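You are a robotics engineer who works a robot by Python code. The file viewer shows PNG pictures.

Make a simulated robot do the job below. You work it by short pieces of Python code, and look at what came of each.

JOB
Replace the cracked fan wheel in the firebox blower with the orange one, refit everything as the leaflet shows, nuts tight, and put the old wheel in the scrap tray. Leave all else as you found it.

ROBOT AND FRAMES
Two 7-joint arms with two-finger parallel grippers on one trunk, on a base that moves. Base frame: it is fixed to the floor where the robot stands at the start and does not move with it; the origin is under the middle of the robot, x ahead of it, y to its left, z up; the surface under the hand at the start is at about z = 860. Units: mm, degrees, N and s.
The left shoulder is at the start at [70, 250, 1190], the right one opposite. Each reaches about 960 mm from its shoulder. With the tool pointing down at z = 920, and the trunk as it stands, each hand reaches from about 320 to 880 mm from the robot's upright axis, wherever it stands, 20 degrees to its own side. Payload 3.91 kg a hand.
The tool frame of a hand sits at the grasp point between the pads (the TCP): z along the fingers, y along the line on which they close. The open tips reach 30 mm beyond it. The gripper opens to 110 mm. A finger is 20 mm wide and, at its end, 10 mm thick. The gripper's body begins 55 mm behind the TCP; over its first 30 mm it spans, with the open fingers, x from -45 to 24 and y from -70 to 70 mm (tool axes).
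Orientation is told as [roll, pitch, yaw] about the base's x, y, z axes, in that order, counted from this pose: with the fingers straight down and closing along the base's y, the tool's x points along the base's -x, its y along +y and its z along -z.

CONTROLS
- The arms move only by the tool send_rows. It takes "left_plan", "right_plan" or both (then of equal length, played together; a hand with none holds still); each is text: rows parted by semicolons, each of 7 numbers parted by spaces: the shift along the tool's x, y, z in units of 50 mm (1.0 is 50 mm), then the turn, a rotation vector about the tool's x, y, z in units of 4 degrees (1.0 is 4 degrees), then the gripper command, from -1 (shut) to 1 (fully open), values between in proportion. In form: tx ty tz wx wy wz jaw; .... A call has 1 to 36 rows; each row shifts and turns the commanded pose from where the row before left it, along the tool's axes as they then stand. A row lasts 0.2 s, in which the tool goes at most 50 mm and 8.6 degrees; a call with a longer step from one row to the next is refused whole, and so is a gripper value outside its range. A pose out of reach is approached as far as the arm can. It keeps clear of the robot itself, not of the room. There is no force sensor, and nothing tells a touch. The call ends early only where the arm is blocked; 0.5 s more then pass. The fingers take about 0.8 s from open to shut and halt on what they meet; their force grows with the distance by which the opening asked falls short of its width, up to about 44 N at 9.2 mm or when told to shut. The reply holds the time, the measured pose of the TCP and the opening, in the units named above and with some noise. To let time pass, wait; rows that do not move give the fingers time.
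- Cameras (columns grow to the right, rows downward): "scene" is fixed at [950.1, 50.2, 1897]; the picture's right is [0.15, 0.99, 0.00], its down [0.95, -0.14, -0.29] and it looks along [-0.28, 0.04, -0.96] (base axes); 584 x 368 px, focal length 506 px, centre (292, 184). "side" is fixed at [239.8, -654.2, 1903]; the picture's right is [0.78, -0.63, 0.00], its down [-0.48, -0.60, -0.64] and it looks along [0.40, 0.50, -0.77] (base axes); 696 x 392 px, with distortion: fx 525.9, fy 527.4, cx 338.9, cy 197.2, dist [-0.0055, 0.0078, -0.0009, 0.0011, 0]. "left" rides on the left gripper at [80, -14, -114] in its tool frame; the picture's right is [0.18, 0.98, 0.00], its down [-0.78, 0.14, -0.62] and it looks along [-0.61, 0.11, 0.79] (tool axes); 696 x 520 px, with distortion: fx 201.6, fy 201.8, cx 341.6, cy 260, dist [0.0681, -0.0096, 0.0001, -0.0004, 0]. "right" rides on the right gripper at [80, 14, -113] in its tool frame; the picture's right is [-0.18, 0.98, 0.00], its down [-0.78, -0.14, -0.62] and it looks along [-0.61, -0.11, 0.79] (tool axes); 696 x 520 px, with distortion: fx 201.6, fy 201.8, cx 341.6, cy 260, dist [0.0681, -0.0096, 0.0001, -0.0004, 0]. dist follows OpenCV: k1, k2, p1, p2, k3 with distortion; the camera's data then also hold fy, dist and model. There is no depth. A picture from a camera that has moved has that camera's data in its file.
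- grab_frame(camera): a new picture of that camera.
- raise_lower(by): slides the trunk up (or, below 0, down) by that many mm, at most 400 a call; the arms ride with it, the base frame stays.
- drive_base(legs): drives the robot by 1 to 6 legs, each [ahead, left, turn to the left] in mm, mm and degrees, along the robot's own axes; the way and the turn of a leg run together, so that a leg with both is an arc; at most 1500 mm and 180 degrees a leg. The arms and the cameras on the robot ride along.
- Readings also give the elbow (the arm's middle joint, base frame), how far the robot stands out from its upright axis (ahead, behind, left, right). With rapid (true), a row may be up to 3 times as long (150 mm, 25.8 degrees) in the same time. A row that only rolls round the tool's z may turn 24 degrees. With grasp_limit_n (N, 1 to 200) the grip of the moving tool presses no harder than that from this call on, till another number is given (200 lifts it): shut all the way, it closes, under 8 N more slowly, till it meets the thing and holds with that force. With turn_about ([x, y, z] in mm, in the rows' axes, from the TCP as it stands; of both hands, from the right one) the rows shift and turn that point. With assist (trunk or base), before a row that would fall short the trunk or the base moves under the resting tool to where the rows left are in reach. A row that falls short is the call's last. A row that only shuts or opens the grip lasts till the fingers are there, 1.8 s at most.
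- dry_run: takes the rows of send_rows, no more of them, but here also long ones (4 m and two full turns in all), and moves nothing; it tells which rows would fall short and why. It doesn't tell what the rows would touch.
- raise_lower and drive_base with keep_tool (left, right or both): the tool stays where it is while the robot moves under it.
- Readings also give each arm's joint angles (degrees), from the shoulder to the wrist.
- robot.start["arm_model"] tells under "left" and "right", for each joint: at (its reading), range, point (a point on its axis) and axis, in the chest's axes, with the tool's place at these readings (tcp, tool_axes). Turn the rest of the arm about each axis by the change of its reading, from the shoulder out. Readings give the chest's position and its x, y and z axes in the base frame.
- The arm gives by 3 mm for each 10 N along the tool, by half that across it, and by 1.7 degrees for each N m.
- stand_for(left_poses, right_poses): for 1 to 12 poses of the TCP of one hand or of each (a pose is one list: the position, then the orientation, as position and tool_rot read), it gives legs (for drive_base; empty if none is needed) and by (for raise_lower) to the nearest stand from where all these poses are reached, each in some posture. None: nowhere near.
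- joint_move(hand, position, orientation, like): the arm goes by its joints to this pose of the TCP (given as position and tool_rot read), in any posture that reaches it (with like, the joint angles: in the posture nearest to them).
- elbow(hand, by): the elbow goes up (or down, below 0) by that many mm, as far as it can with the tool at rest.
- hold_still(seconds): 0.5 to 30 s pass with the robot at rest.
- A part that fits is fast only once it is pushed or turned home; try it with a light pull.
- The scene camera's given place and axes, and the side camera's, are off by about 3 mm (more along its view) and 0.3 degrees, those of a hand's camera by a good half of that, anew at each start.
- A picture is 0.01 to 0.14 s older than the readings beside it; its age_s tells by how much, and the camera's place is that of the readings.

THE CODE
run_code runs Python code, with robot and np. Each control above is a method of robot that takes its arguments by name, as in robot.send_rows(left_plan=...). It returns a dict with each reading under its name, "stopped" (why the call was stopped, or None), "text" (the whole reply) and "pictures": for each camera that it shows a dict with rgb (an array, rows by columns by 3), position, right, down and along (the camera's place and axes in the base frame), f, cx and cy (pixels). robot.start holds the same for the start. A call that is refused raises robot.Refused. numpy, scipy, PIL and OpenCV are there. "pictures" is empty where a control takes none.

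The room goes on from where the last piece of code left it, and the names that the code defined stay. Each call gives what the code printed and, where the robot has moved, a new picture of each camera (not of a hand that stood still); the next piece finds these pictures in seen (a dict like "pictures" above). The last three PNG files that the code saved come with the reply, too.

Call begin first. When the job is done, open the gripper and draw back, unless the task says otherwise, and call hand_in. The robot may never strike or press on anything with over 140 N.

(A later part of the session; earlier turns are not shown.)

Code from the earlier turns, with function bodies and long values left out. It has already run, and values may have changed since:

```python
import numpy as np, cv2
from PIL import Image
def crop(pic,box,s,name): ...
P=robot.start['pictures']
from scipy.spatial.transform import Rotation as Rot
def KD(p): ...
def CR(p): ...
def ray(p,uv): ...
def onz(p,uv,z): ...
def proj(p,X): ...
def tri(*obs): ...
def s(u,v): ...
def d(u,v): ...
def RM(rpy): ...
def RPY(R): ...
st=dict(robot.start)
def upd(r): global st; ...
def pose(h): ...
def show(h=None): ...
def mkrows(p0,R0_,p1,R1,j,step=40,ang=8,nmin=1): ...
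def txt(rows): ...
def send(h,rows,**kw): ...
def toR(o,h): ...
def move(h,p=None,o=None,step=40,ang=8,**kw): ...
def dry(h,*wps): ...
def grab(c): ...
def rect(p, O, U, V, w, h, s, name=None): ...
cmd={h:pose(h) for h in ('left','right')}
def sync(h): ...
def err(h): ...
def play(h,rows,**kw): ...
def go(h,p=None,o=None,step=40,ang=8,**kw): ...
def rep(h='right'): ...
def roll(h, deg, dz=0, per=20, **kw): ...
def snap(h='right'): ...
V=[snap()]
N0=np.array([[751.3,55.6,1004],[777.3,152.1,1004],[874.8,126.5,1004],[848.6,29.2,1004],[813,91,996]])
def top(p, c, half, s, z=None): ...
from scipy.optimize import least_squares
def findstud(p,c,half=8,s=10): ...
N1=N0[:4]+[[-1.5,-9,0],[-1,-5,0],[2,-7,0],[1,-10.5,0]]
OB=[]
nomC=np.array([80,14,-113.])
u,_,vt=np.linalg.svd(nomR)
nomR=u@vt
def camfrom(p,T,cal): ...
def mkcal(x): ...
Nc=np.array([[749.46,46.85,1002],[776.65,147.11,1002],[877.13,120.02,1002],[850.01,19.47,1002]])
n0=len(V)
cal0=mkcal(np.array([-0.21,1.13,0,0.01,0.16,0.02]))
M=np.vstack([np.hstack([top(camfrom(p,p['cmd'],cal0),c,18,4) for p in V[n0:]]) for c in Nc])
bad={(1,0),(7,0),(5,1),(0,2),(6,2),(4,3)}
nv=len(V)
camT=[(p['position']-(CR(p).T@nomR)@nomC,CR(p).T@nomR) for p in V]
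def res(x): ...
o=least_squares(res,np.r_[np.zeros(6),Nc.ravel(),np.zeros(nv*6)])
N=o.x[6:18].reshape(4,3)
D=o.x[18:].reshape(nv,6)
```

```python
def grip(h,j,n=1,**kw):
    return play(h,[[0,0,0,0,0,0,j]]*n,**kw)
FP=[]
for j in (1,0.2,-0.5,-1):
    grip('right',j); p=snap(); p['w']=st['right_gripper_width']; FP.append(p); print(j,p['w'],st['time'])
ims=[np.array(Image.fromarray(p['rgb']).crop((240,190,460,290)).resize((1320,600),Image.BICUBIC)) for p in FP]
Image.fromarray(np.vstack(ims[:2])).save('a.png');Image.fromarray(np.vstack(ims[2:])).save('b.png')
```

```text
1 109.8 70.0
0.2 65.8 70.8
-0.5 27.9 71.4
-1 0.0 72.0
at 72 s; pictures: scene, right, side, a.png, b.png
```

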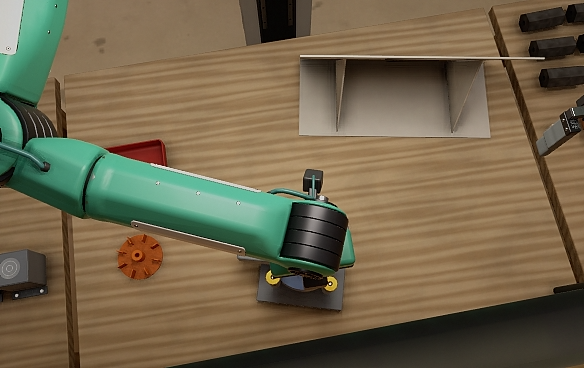

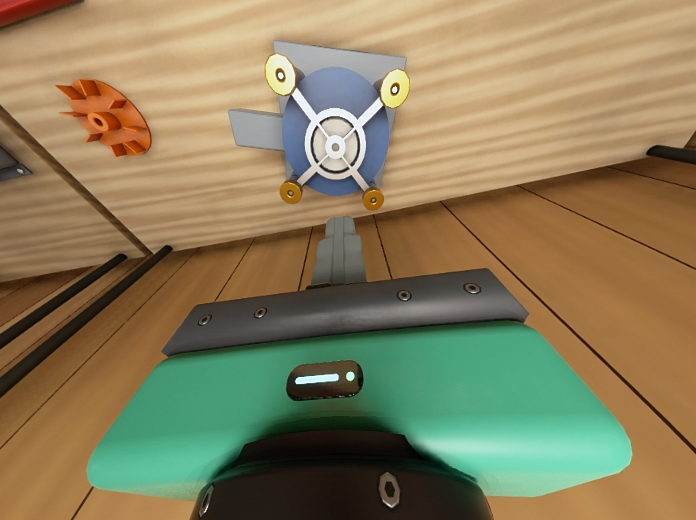

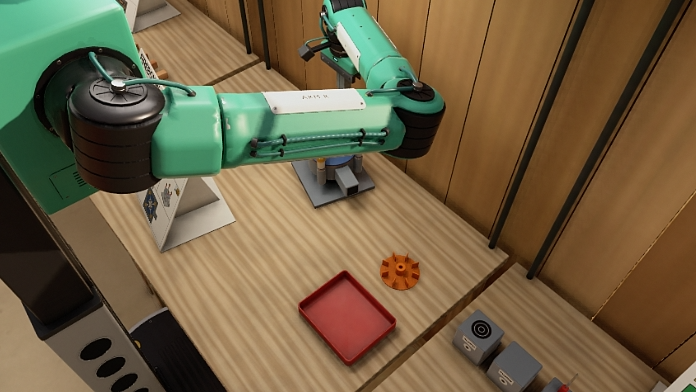

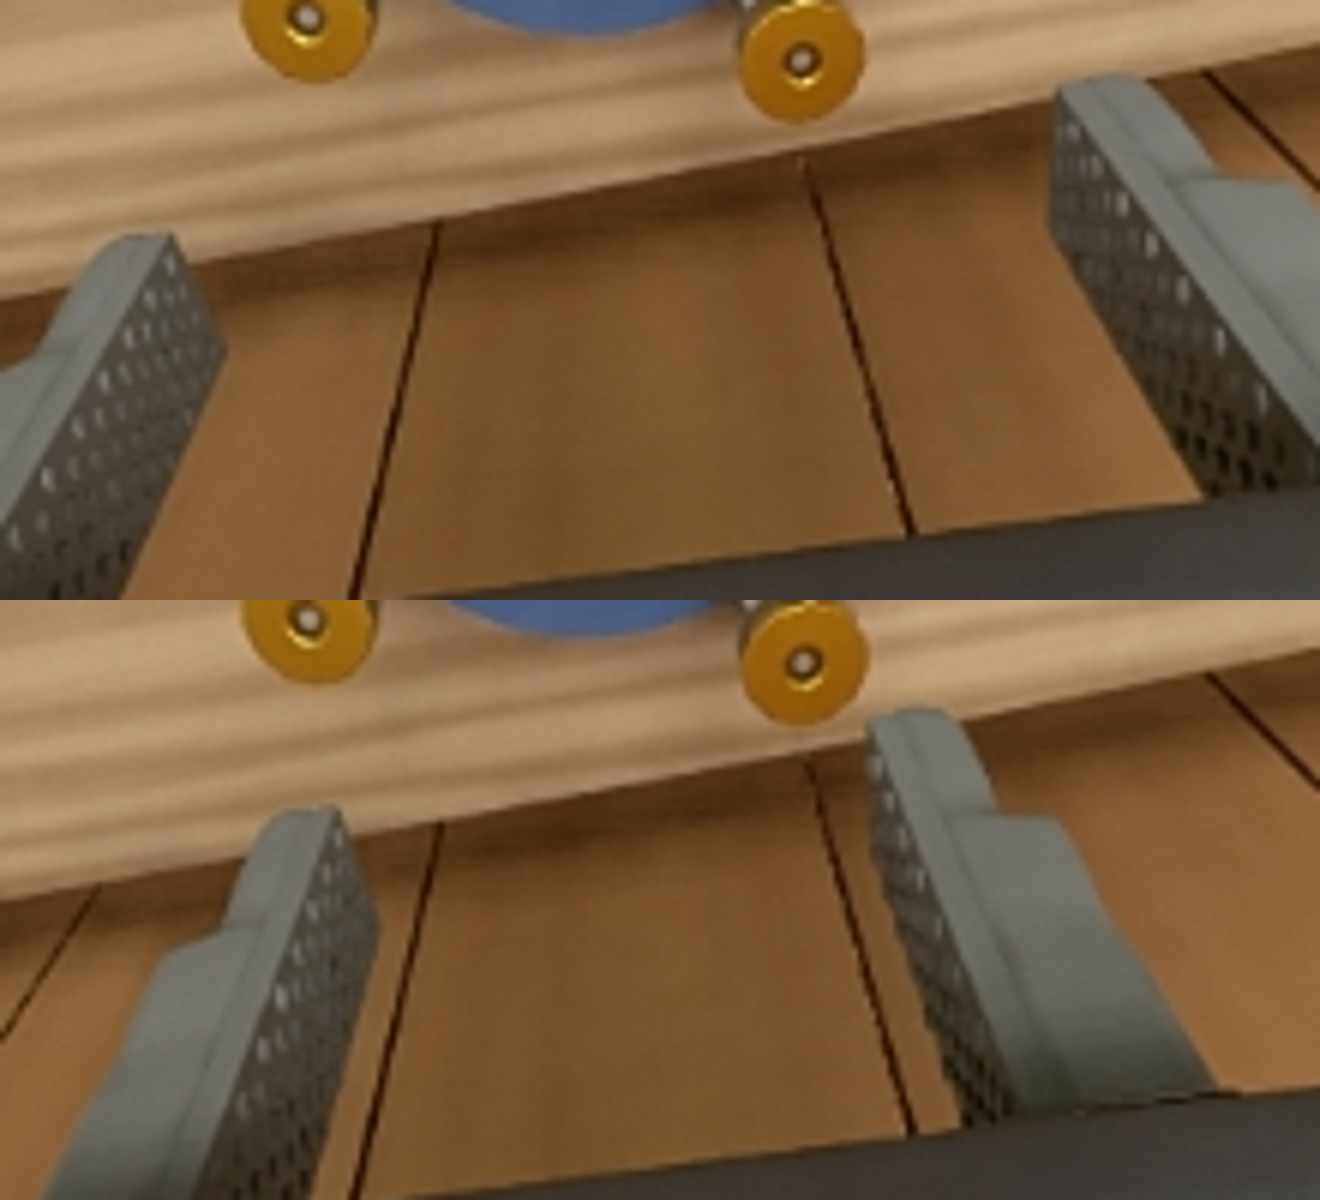

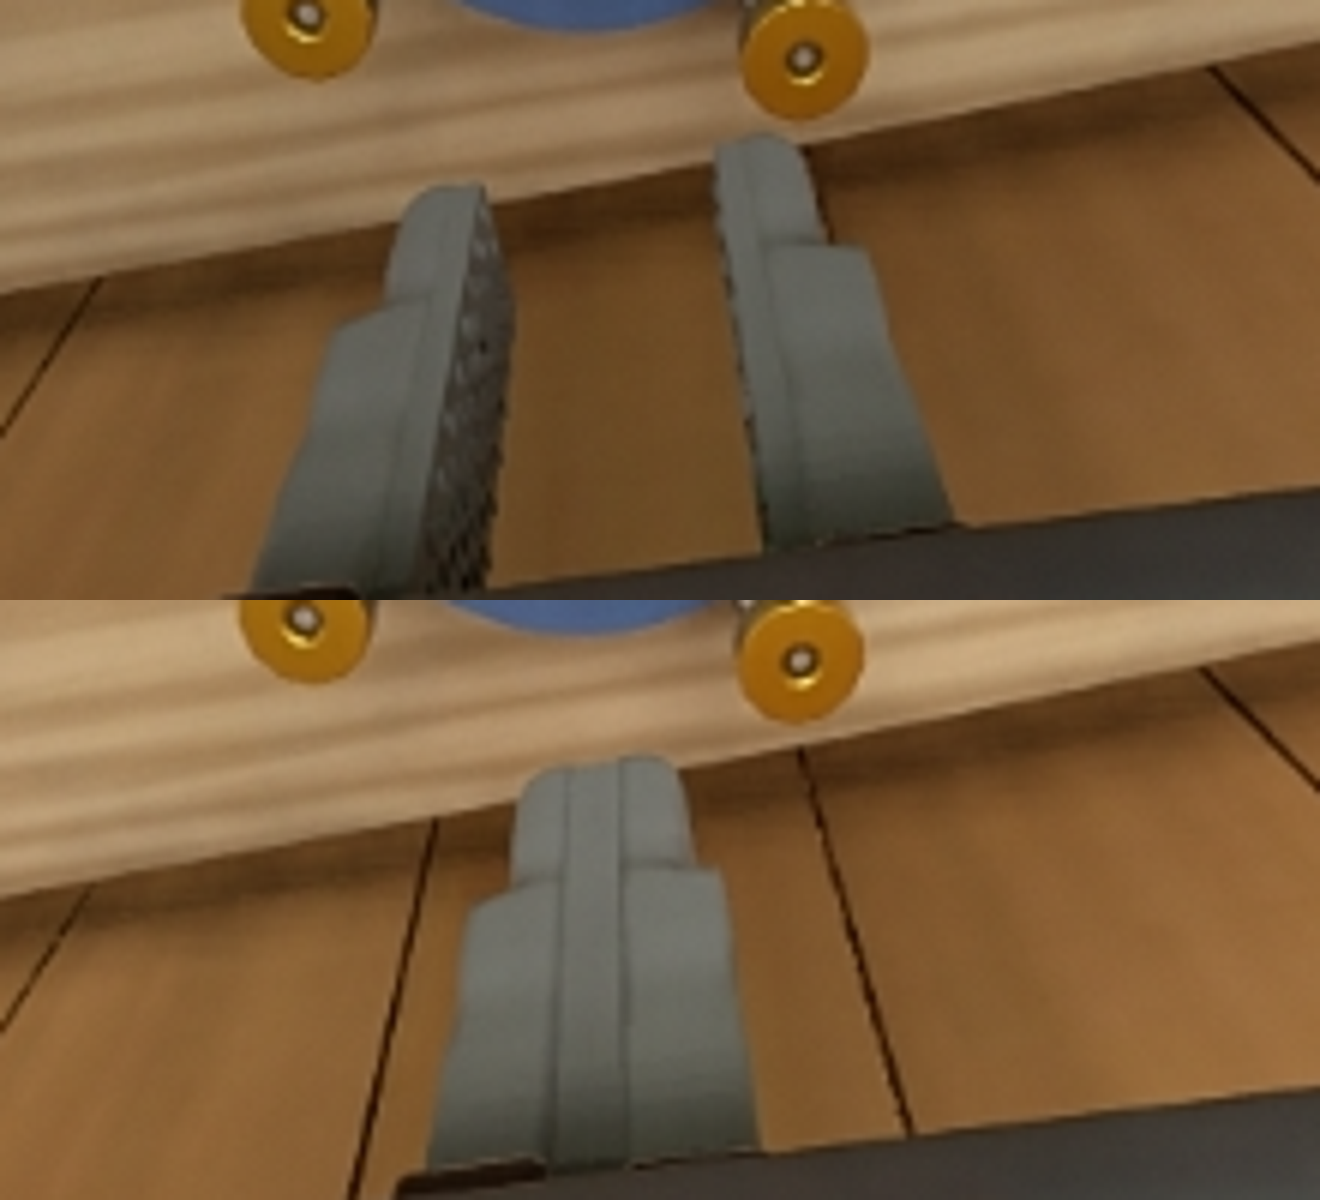

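```python
FO=[((10,54.9),(1057,88)),((-10,54.9),(1050,232)),((10,-54.9),(172,233)),((-10,-54.9),(227,352)),((10,32.9),(868,121)),((10,-32.9),(338,208)),((-10,-32.9),(379,326)),((10,13.95),(716,147)),((10,-13.95),(483,185)),((-10,-13.95),(514,300))]
def fres(x,ztip=30):
    c=camfrom(V[0],(np.zeros(3),np.eye(3)),mkcal(x))
    return np.concatenate([proj(c,[a,b,ztip])-(240+u/6-.5,190+v/6-.5) for (a,b),(u,v) in FO])
o1=least_squares(lambda x:np.r_[fres(x)/0.3,x[:3]/2,x[3:6]/0.2],np.zeros(6));print(o1.x,o1.fun[:20]*0.3)
o=least_squares(lambda x:np.r_[res(x),fres(x[:6])/0.3],o.x)
print('px rms',0.25*np.sqrt(np.mean(o.fun[:2*len(OB)]**2)),o.x[:6],o.fun[-20:]*0.3);N=o.x[6:18].reshape(4,3);print(N,np.linalg.norm(N-np.roll(N,1,0),axis=1),N.mean(0))
D=o.x[18:].reshape(nv,6);print(D[:,:3].mean(0),D[:,:3].std(0))
```

```text
[-3.75 -0.16  6.05 -0.16  0.41  0.45] [-0.02 -0.32 -0.44  0.49 -0.31 -0.87  0.31  0.52 -0.35 -0.48  0.   -0.94  0.88  1.15 -1.28 -0.5   0.36 -0.91  1.08  2.2 ]
px rms 0.12561407607289005 [-3.88 -0.37  5.26 -0.05  0.21  0.44] [-0.38 -0.24 -0.73  0.49 -0.03 -0.73  0.52  0.62 -0.54 -0.39  0.19 -0.82  1.02  1.22 -1.34 -0.41  0.46 -0.8   1.15  2.25]
[[ 752.52   47.87 1008.18]
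 [ 777.69  143.22 1008.25]
 [ 873.07  118.04 1008.13]
 [ 847.86   22.73 1008.44]] [98.6  98.61 98.65 98.59] [ 812.78   82.97 1008.25]
[ 0.16 -0.06  0.31] [0.76 0.78 0.44]
at 72 s; pictures: none, as the robot has not moved
```

```python
def fres(x,zt,hw,zt2):
    c=camfrom(V[0],(np.zeros(3),np.eye(3)),mkcal(x))
    return np.concatenate([proj(c,[a/10*hw,b,zt if a>0 else zt2])-(240+u/6-.5,190+v/6-.5) for (a,b),(u,v) in FO[:-1]])
for free in (0,1):
    o2=least_squares(lambda x:np.r_[res(x[:-3]),fres(x[:6],x[-3],x[-2],x[-1] if free else x[-3])/0.3],np.r_[o.x,30,10,30])
    print('px rms',0.25*np.sqrt(np.mean(o2.fun[:2*len(OB)]**2)),o2.x[:6],o2.x[-3:],o2.fun[-18:]*0.3);N=o2.x[6:18].reshape(4,3);print(N,np.linalg.norm(N-np.roll(N,1,0),axis=1),N.mean(0))
    if not free: ob=o2
c=camfrom(V[0],(np.zeros(3),np.eye(3)),mkcal(ob.x))
for (a,b),(u,v) in FO:
    oo,dd=ray(c,(240+u/6-.5,190+v/6-.5)); print(a,b,oo+dd*(b-oo[1])/dd[1])
```

```text
px rms 0.1306336693447401 [-4.37 -0.34 -0.13 -0.04  0.13  0.32] [   24.25     9.4  -7768.63] [-0.11  0.28 -0.34 -0.34  0.13  0.05  0.17  0.2  -0.32  0.18  0.35 -0.09  0.78  0.73 -1.15  0.21  0.63 -0.11]
[[ 752.59   48.06 1013.88]
 [ 777.89  143.14 1013.98]
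 [ 873.    117.82 1013.86]
 [ 847.65   22.79 1014.16]] [98.36 98.38 98.41 98.35] [ 812.78   82.95 1013.97]
px rms 0.13072221923271177 [-4.36 -0.34 -0.14 -0.04  0.13  0.32] [24.13  9.47 24.4 ] [-0.05  0.28 -0.4  -0.35  0.06  0.07  0.25  0.17 -0.29  0.19  0.3  -0.07  0.84  0.7  -1.14  0.22  0.6  -0.1 ]
[[ 752.58   48.06 1013.86]
 [ 777.89  143.14 1013.96]
 [ 873.    117.83 1013.84]
 [ 847.65   22.79 1014.13]] [98.37 98.39 98.43 98.37] [ 812.78   82.96 1013.95]
10 54.9 [ 9.7  54.9  24.04]
-10 54.9 [-9.21 54.9  23.37]
10 -54.9 [  9.54 -54.9   24.09]
-10 -54.9 [ -9.11 -54.9   24.12]
10 32.9 [10.28 32.9  22.63]
10 -32.9 [  9.78 -32.9   23.43]
-10 -32.9 [ -7.86 -32.9   23.02]
10 13.95 [ 58.94  13.95 -78.49]
10 -13.95 [ 10.54 -13.95  21.88]
-10 -13.95 [ -6.34 -13.95  22.02]
at 72 s; pictures: none, as the robot has not moved
```

```python
xc=ob.x[:6].copy(); xc[2]+=5.75; CAL=mkcal(xc)
NUT=ob.x[6:18].reshape(4,3).copy(); NUT[:,2]=NUT[:,2].mean()-5.75; CEN=NUT.mean(0); print(NUT,CEN)
grip('right',0)
sync('left')
r=dry('left',([840,400,1150],[-15,0,0]),([840,290,975],[-28,0,0]))
if 'short' not in r['text']:
    grip('left',-0.9); go('right',[830,30,1140])
    go('left',[840,400,1150],[-15,0,0]); show('left'); go('left',[840,310,1000],[-28,0,0]); show('left')
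```

```text
[[ 752.59   48.06 1008.22]
 [ 777.89  143.14 1008.22]
 [ 873.    117.82 1008.22]
 [ 847.65   22.79 1008.22]] [ 812.78   82.95 1008.22]
every row is in reach
left [839.5, 399.8, 1150.5] [-14.9, -0.1, -0.1] w 5.5 q [59.8, 53.7, -68.3, 97.8, 83.5, -79.2, 39.5] el [540.1, 676.0, 1347.9] t 76.9
left [841.3, 309.2, 999.2] [-28.1, -0.2, -0.1] w 5.5 q [46.9, 42.1, -69.5, 84.6, 84.1, -60.4, 31.1] el [547.7, 617.5, 1263.2] t 78.9
at 79 s; pictures: scene, right, left, side
```

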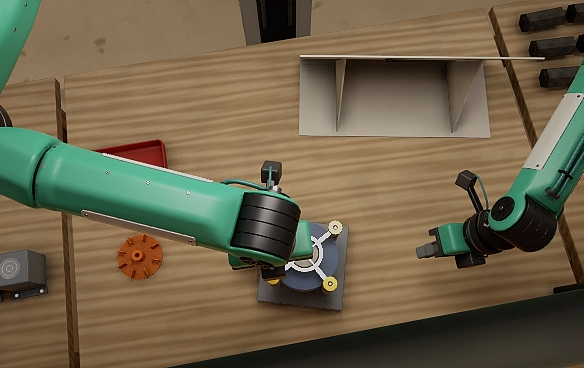

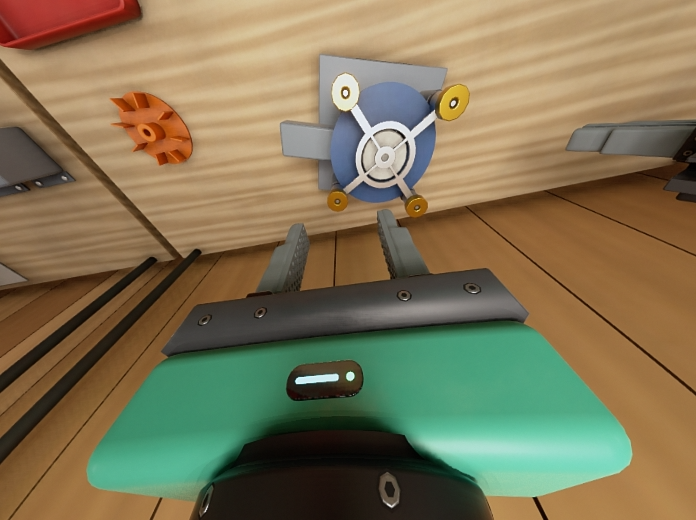

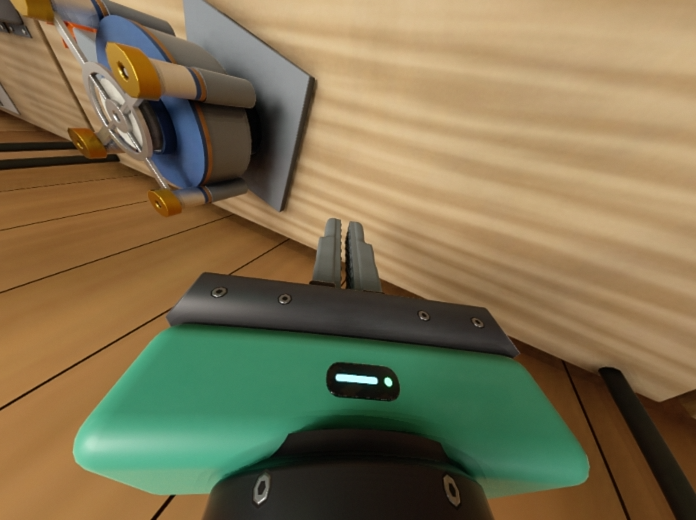

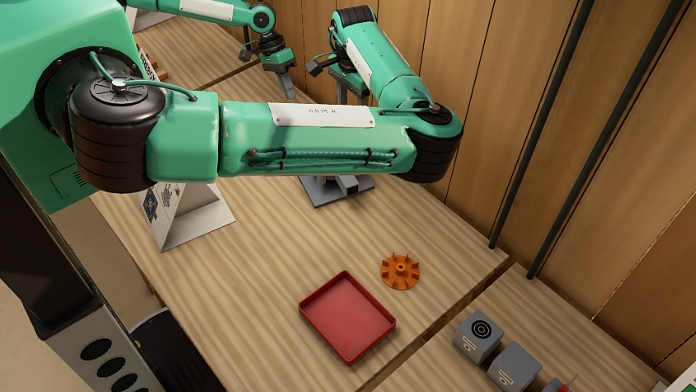

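```python
upd(robot.elbow(hand='left',by=110)); show('left')
go('left',[852,285,965],[-33,0,-10]); show('left')
go('left',[845,268,945],[-36,0,-12]); show('left')
def look(p,tgt,half=110,s=5,hh=None,name=None):
    # upright virtual view, in the vertical plane through tgt that faces the camera
    tgt=np.array(tgt,float); d=tgt-p['position']; d[2]=0; d/=np.linalg.norm(d); U=np.cross(d,[0,0,1.]); hh=half if hh is None else hh
    return rect(p,tgt-U*half+np.array([0,0,hh]),U,[0,0,-1.],2*half,2*hh,s,name)
LL=grab('left'); look(LL,[813,83,960],130,5,100,'a.png'); print(LL['position'])
```

```text
left [840.4, 309.7, 1000.2] [-28.1, -0.3, -0.1] w 5.5 q [72.9, 42.1, -110.2, 84.7, 107.4, -39.6, 28.5] el [611.9, 619.1, 1371.2] t 80.3
left [852.1, 285.7, 965.0] [-32.7, 0.2, -10.2] w 5.5 q [65.4, 36.1, -102.8, 72.7, 115.9, -46.7, 8.0] el [619.6, 583.5, 1323.9] t 81.3
left [844.2, 269.6, 944.7] [-36.0, 0.0, -11.8] w 5.5 q [61.6, 34.1, -100.1, 69.5, 118.3, -47.2, 2.6] el [621.1, 571.5, 1301.7] t 82.1
[ 777.6  338.4 1044.5]
at 82 s; pictures: scene, left, side, a.png
```

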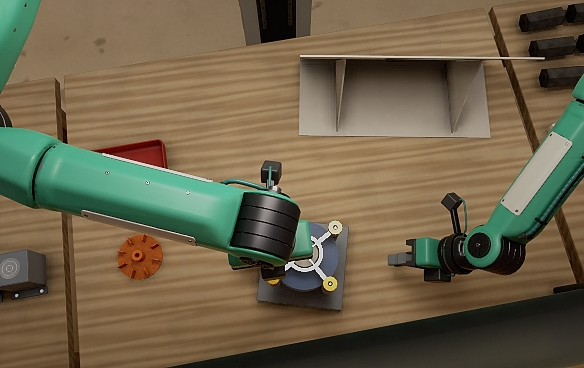

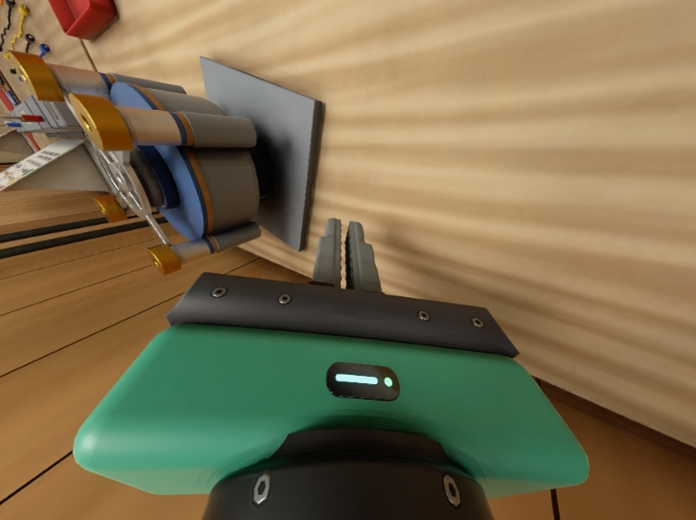

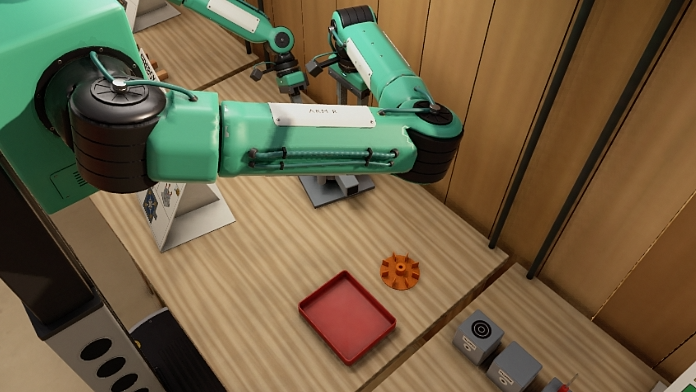

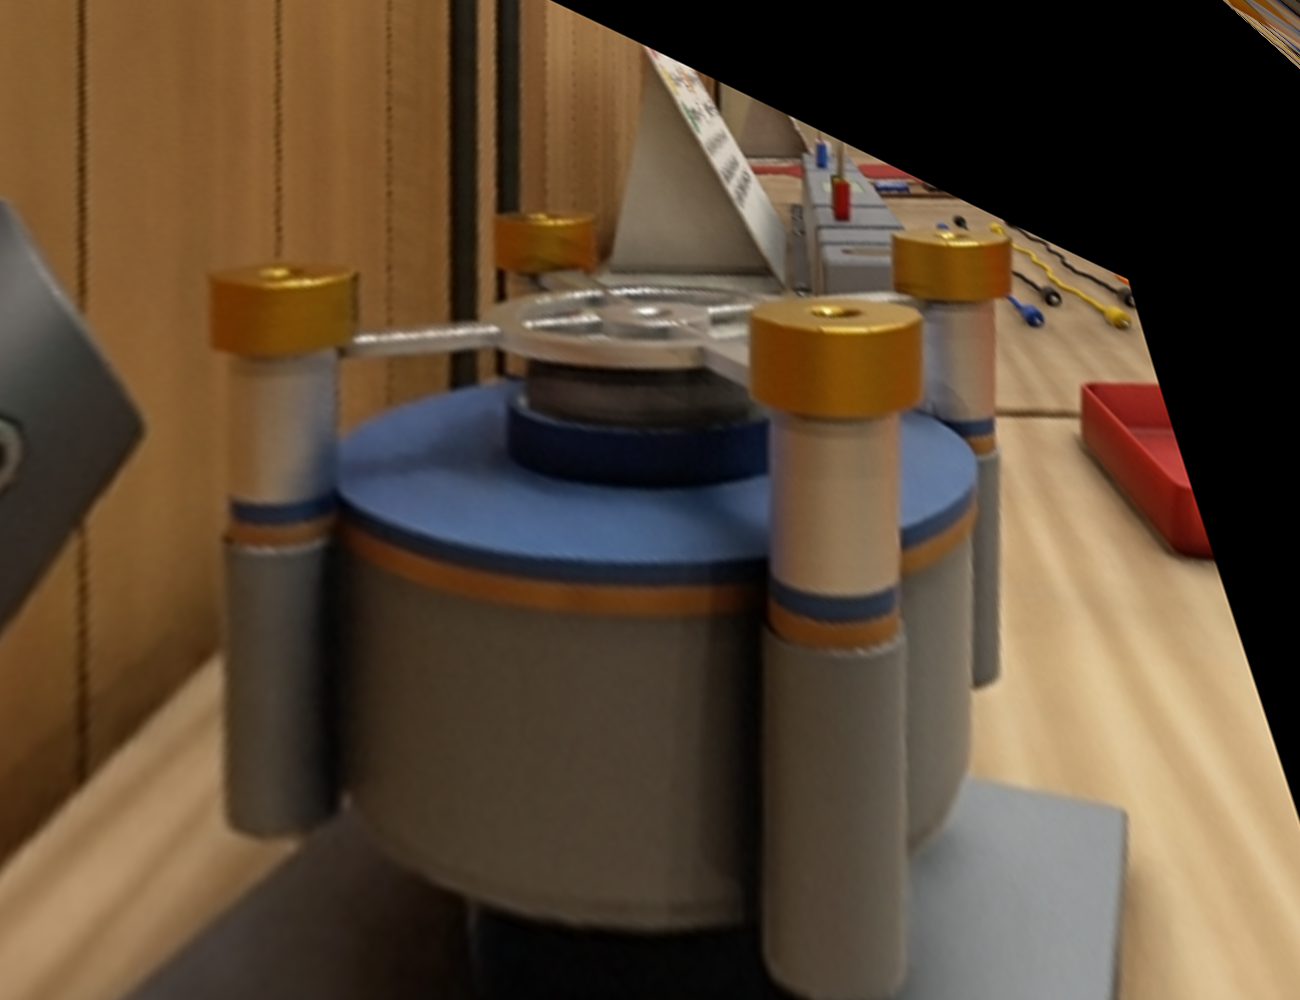

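```python
go('left',[848,272,962],[-48,0,-20]); show('left')
LL=grab('left'); print(LL['position']); look(LL,[813,83,980],130,5,100,'a.png');
```

```text
left [847.0, 272.5, 961.6] [-48.1, 0.0, -20.0] w 5.5 q [57.9, 32.4, -92.4, 60.4, 129.9, -61.4, -16.2] el [613.8, 560.6, 1282.6] t 82.9
[ 800.4  369.5 1046.7]
at 83 s; pictures: scene, left, side, a.png
```

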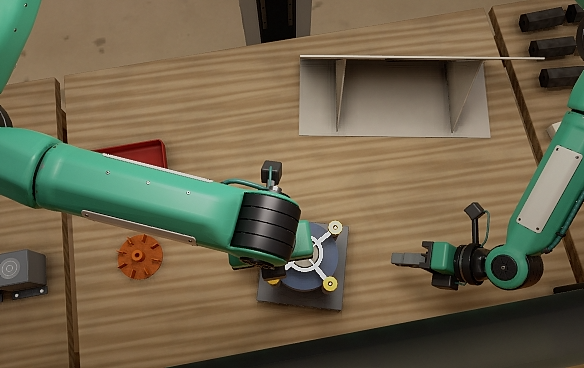

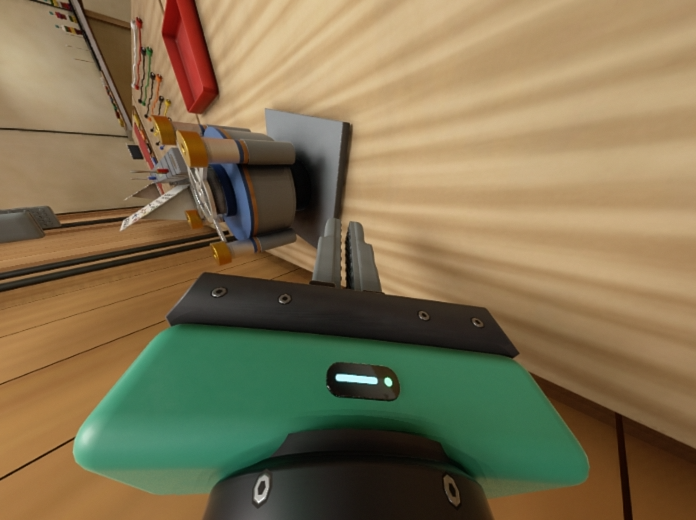

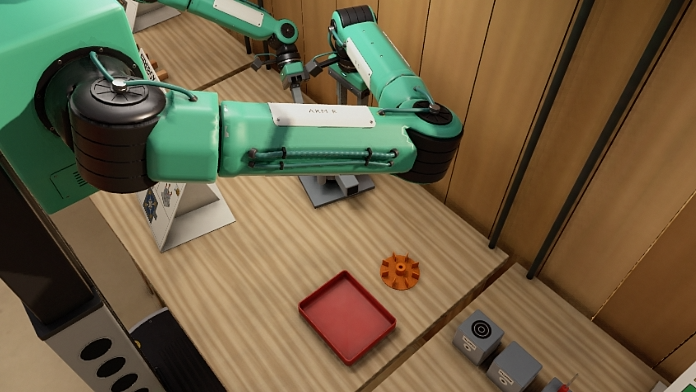

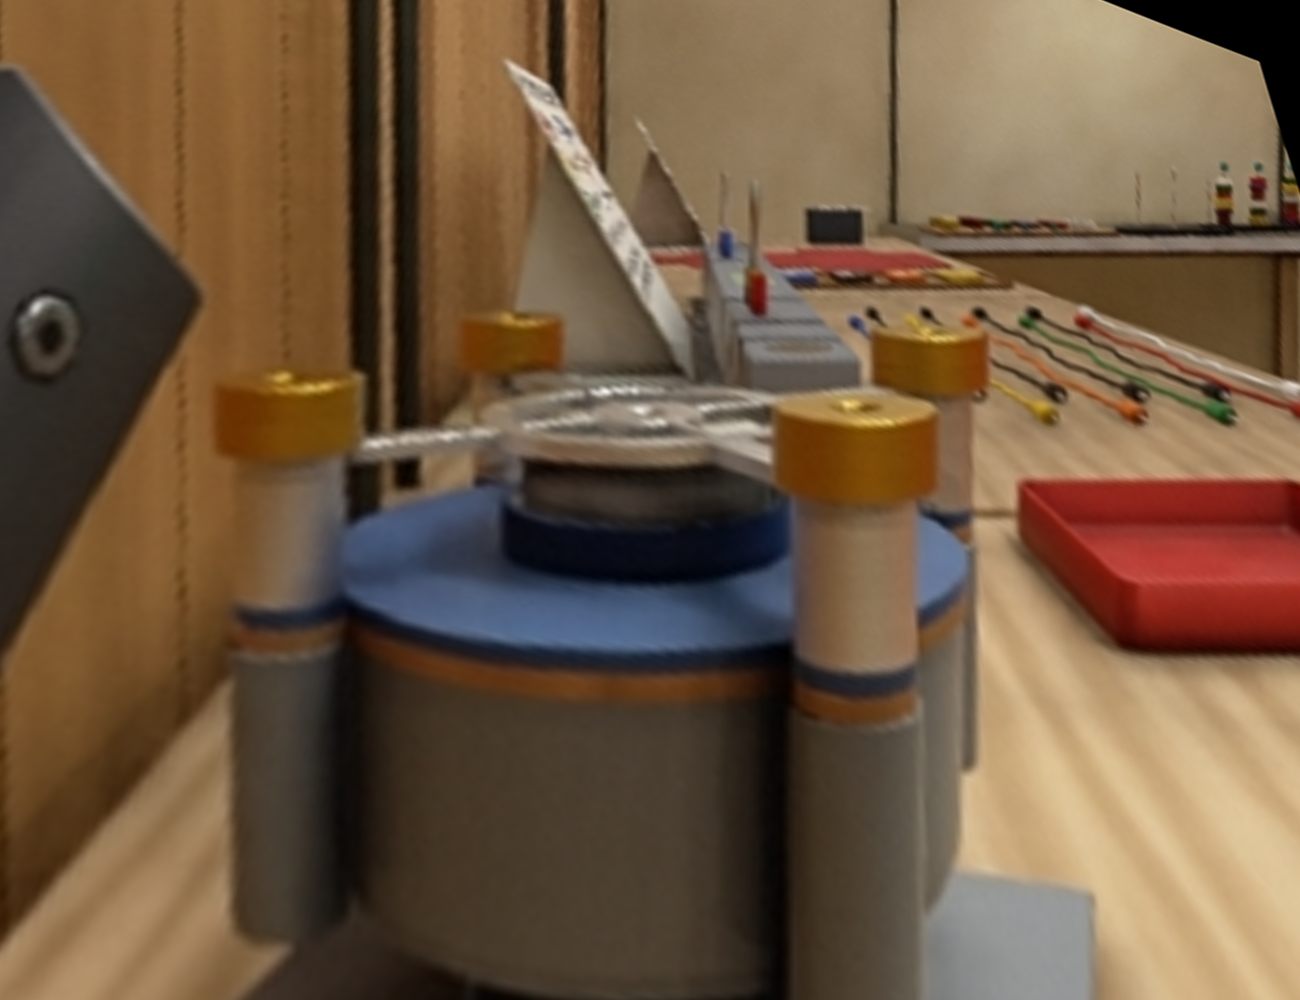

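```python
nomCL=np.array([80,-14,-114.]); Rl0=RM(robot.start['left_tool_rot']); nomRL=CR(P['left'])@Rl0; u,_,vt=np.linalg.svd(nomRL); nomRL=u@vt
pts=np.array([[*n[:2],z] for n in NUT for z in (955,1008,1045)])
best=[]
for ro in range(-50,-28,2):
  for pi in range(-20,25,5):
    for ya in range(-45,10,5):
        R=RM([ro,pi,ya]); c=np.array([772,335,1040.]); tcp=c-R@nomCL
        q=camfrom(LL,(tcp,R),(nomCL,nomRL)); uv=proj(q,pts)
        if uv[:,0].min()<12 or uv[:,1].min()<25 or ((uv[:,0]>150)&(uv[:,1]>258)).any() or uv[:,1].max()>300: continue
        best.append((np.linalg.norm(uv[0::3]-uv[2::3],axis=1).mean()/90,ro,pi,ya,*tcp))
best.sort(reverse=True); print(np.array(best[:12]))
```

```text
[[  1.83 -50.    20.    -5.   811.44 252.92 933.7 ]
 [  1.73 -50.    15.    -5.   820.49 252.13 938.15]
 [  1.72 -44.     5.   -10.   830.61 254.48 941.65]
 [  1.66 -48.     5.    -5.   837.3  253.65 946.67]
 [  1.65 -50.    10.    -5.   829.13 251.37 943.38]
 [  1.62 -46.     5.   -10.   830.27 251.33 944.11]
 [  1.61 -44.     0.   -10.   838.78 253.04 948.27]
 [  1.58 -48.     0.    -5.   845.13 252.96 953.32]
 [  1.56 -50.     5.    -5.   837.27 250.66 949.34]
 [  1.53 -50.    10.   -10.   821.62 246.71 943.38]
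 [  1.52 -48.     5.   -10.   829.96 248.27 946.67]
 [  1.52 -46.     0.   -10.   838.23 249.93 950.74]]
at 83 s; pictures: none, as the robot has not moved
```

```python
go('left',[831,256,942],[-44,5,-10]); show('left')
def rsnap():
    p=snap('right'); R=p['meas'][1]
    pe=(p['meas'][0]+p['position']-R@np.array([79.5,14.3,-113.6]))/2
    q=camfrom(p,(pe,R),CAL); q['tcp']=pe; q['R']=R; return q
def vis(q,idx=(0,1,2,3),half=3.5,pr=True):
    # correct the hand's place by the stud tips that are seen
    ds=[]
    for i in idx:
        uv=proj(q,NUT[i])
        if not(15<uv[0]<680 and 15<uv[1]<262): continue
        X,uv,sc=findstud(q,NUT[i],half)
        if sc>0.35: ds.append((i,uv,X-NUT[i],sc))
    if not ds: return q
    def rs(d):
        qq=dict(q); qq['position']=q['position']+d
        return np.r_[np.concatenate([(proj(qq,NUT[i])-uv)/0.25 for i,uv,_,_ in ds]),d/0.7]
    o=least_squares(rs,np.zeros(3),loss='soft_l1',f_scale=1.5)
    q=dict(q);q['position']=q['position']+o.x;q['tcp']=q['tcp']+o.x
    if pr: print(' vis',[(i,round(float(sc),2)) for i,_,_,sc in ds],'corr',o.x,'res',np.round(o.fun[:-3]*.25,1),'tcp',q['tcp'])
    return q
grip('right',-0.2)
go('right',[NUT[1,0],NUT[1,1],1075],[0,0,-45]); roll('right',180); go('right',[NUT[1,0],NUT[1,1],1050]); rep()
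q=vis(rsnap()); top_=top(q,NUT[1],25,12); Image.fromarray(top_).save('b.png')
LL=grab('left'); print(LL['position']); look(LL,[813,83,990],100,6.5,70,'a.png');
```

```text
left [830.1, 256.0, 940.8] [-44.1, 5.1, -9.7] w 5.5 q [57.5, 33.5, -95.8, 66.8, 126.3, -51.1, -1.1] el [607.2, 567.6, 1279.1] t 83.8
right cmd [ 777.89  143.14 1050.  ] [  0.   0. 135.] err [-1.39 -0.14  1.6 ] [ 0.07  0.21 -0.1 ] w 43.6 q [47.7, 10.8, -69.2, 89.1, -132.0, 97.5, 112.6] t 89.9
 vis [(0, 1.23), (1, 0.91), (2, 0.72)] corr [ 0.73 -1.25  0.65] res [ 0.   0.3  0.1 -0.  -0.  -0.3] tcp [ 777.37  141.83 1051.98]
[ 773.1  335.3 1039.1]
at 90 s; pictures: scene, right, left, side, b.png, a.png
```

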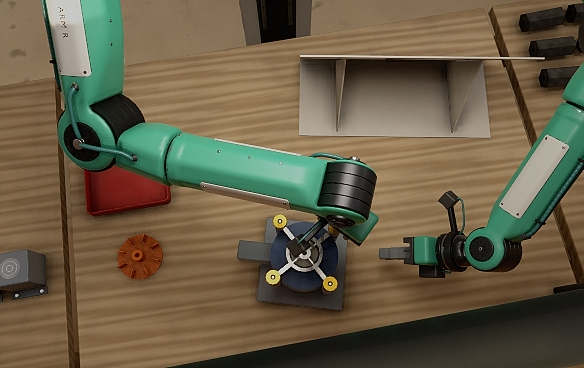

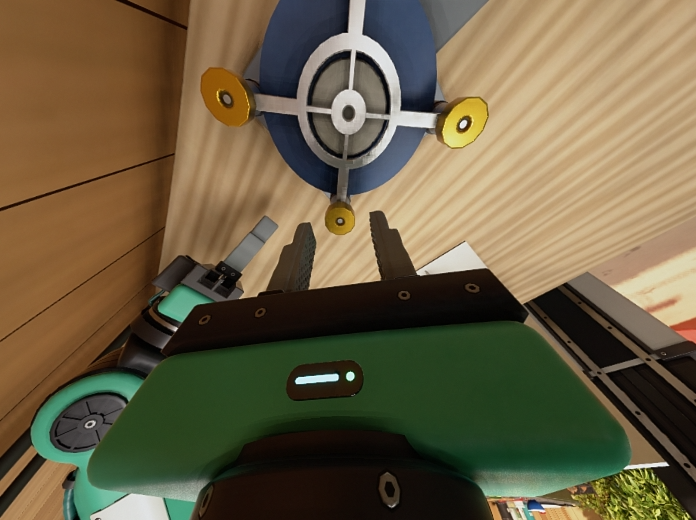

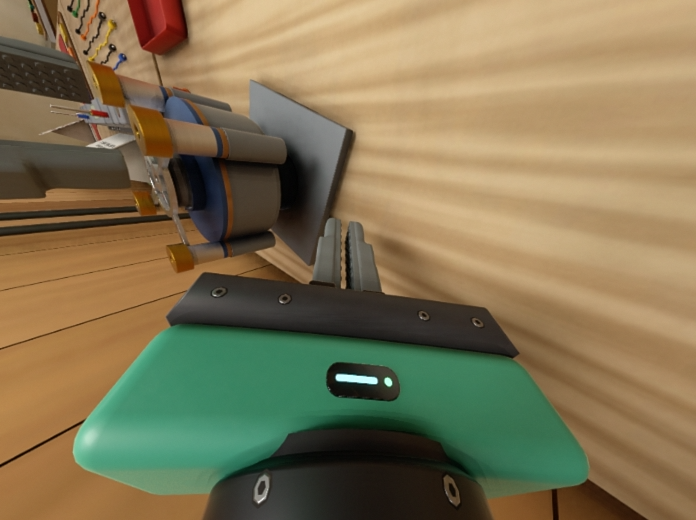

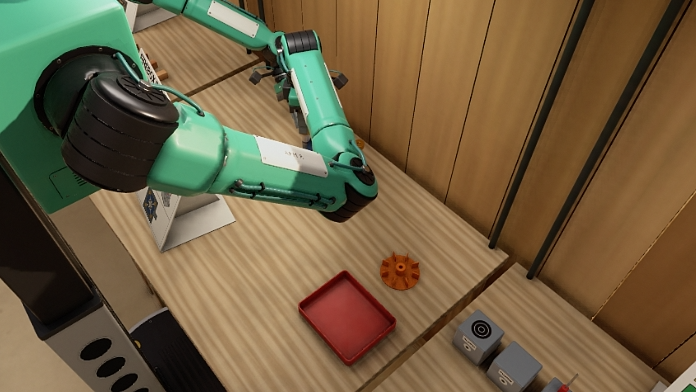

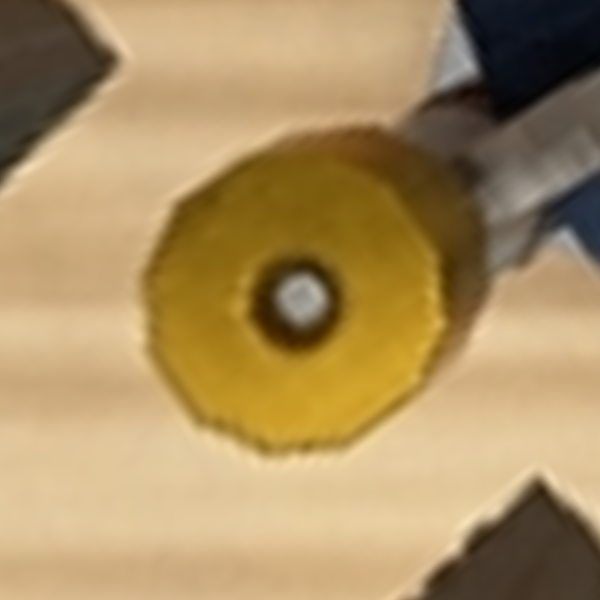

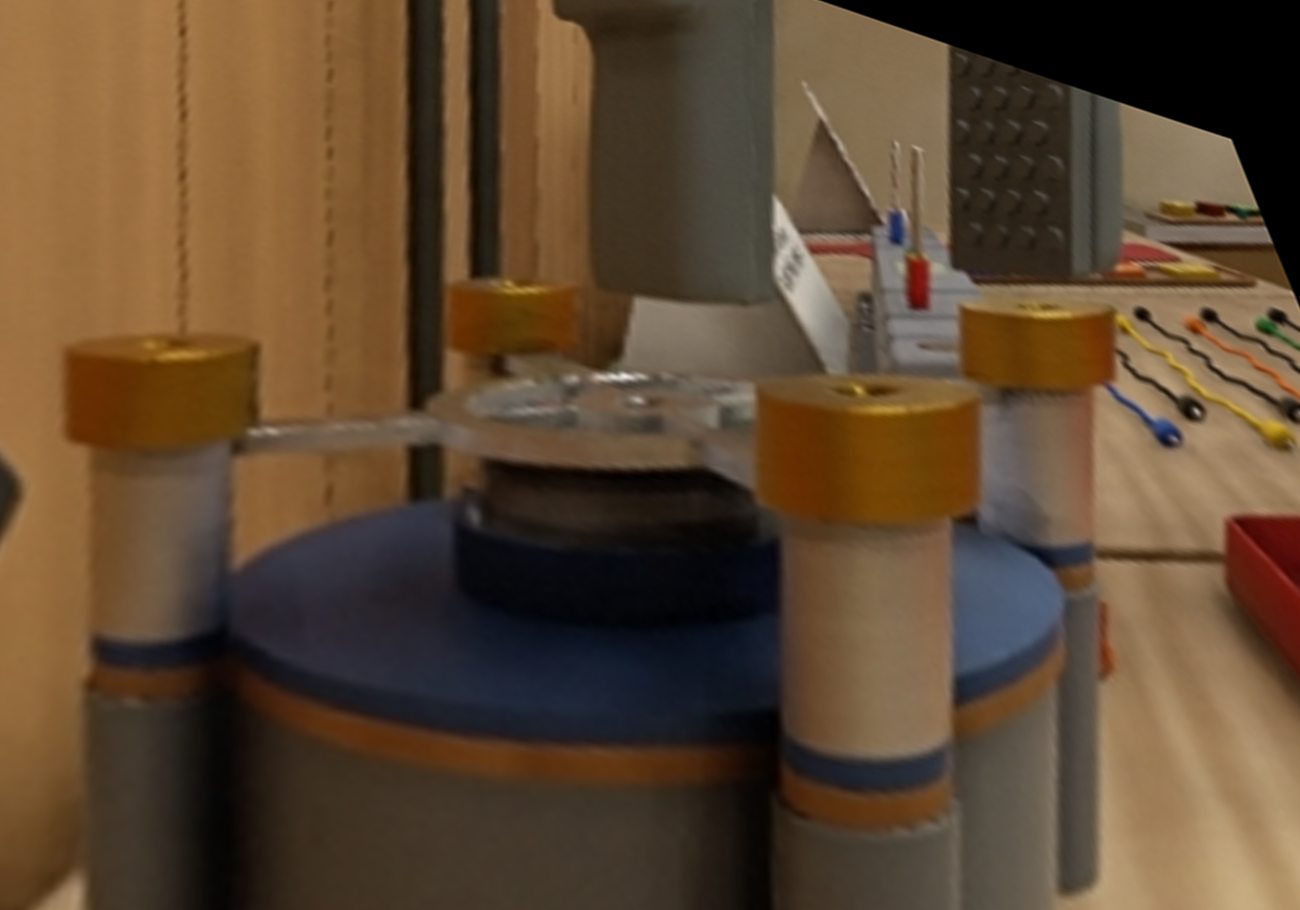

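```python
def unlook(p,tgt,half,s,hh,uv):
    tgt=np.array(tgt,float); d=tgt-p['position']; d[2]=0; d/=np.linalg.norm(d); U=np.cross(d,[0,0,1.])
    return proj(p,tgt-U*half+np.array([0,0,hh])+U*uv[0]/s-np.array([0,0,1.])*uv[1]/s)
obs=[unlook(LL,[813,83,990],100,6.5,70,uv) for uv in [(1036,308),(866,389),(162,343),(513,285)]]
def adj(p,x):
    q=dict(p);q['position']=p['position']+x[:3];A=CR(p)@Rot.from_rotvec(x[3:],degrees=True).as_matrix();q['right'],q['down'],q['along']=A;return q
NT=NUT.copy();NT[:,2]=1010.3
oL=least_squares(lambda x:np.r_[((proj(adj(LL,x),NT)-obs)/0.3).ravel(),x[:3]/3,x[3:]/0.3],np.zeros(6));print(oL.x,oL.fun[:8]*.3)
LC=adj(LL,oL.x)
def lsnap():
    p=grab('left'); q=dict(LC); q['rgb']=p['rgb']; return q
def side(q,c,half=30,s=12,hh=None,marks=()):
    hh=half if hh is None else hh
    im=look(q,c,half,s,hh).copy()
    for z in range(int(np.ceil((c[2]-hh)/5)*5),int(c[2]+hh)+1,5):
        y=int(round((c[2]+hh-z)*s)); cv2.line(im,(0,y),(14 if z%10 else 24,y),(255,255,255),1)
        if z%10==0: cv2.putText(im,str(z),(26,y+4),0,0.45,(255,255,255),1)
    x=int(half*s); cv2.line(im,(x,0),(x,20),(0,255,0),1); cv2.line(im,(x,im.shape[0]-20),(x,im.shape[0]),(0,255,0),1)
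    return im
def save(ims,name='a.png',cols=None):
    cols=cols or len(ims); ims=list(ims)
    while len(ims)%cols: ims.append(np.zeros_like(ims[0]))
    Image.fromarray(np.vstack([np.hstack(ims[i:i+cols]) for i in range(0,len(ims),cols)])).save(name)
def rel(h,d,**kw): return go(h,cmd[h][0]+np.array(d,float),**kw)
c1=[*NUT[1,:2],1005]
rel('right',np.array([*NUT[1,:2],1029.5])-q['tcp'],step=12); q=vis(rsnap(),(0,2)); rep()
ims=[side(lsnap(),c1,35,10)]
grip('right',-1); rep(); ims.append(side(lsnap(),c1,35,10))
roll('right',-30,per=6); rep(); roll('right',-60,per=8); rep(); ims.append(side(lsnap(),c1,35,10))
grip('right',-0.2); ims.append(side(lsnap(),c1,35,10)); save(ims,cols=2); rep()
```

```text
[-0.27 -5.63 -0.92  0.11 -0.13  0.  ] [-0.08  0.03  0.04  0.03 -0.05 -0.17  0.06  0.08]
 vis [(0, 1.14), (2, 0.67)] corr [ 1.21 -1.43  0.43] res [ 0.   0.2 -0.  -0.2] tcp [ 777.86  144.13 1029.65]
right cmd [ 778.41  144.44 1027.52] [  0.   0. 135.] err [-2.31  1.76  2.18] [ 0.07  0.07 -0.2 ] w 43.6 q [46.6, 10.3, -70.2, 86.7, -133.2, 95.0, 111.7] t 90.7
right cmd [ 778.41  144.44 1027.52] [  0.   0. 135.] err [-1.41  1.26  2.78] [-0.07  0.35 -0.1 ] w 24.6 q [46.6, 10.2, -70.2, 86.5, -133.1, 95.1, 111.7] t 91.2
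right cmd [ 778.41  144.44 1027.52] [  0.   0. 165.] err [-1.71  0.86  2.78] [-0.17  0.15 -0.1 ] w 24.6 q [50.8, 11.5, -75.9, 86.6, -128.5, 91.8, 84.8] t 92.6
right cmd [ 778.41  144.44 1027.52] [   0.    0. -135.] err [-2.01 -0.04  0.68] [-0.28  0.14  0.1 ] w 24.6 q [58.2, 12.7, -85.8, 86.6, -120.9, 85.3, 28.9] t 94.5
right cmd [ 778.41  144.44 1027.52] [   0.    0. -135.] err [-1.01  0.46  1.38] [-0.07  0.07 -0.1 ] w 43.6 q [58.2, 12.7, -85.8, 86.6, -120.9, 85.3, 29.2] t 95.2
at 95 s; pictures: scene, right, side, a.png
```

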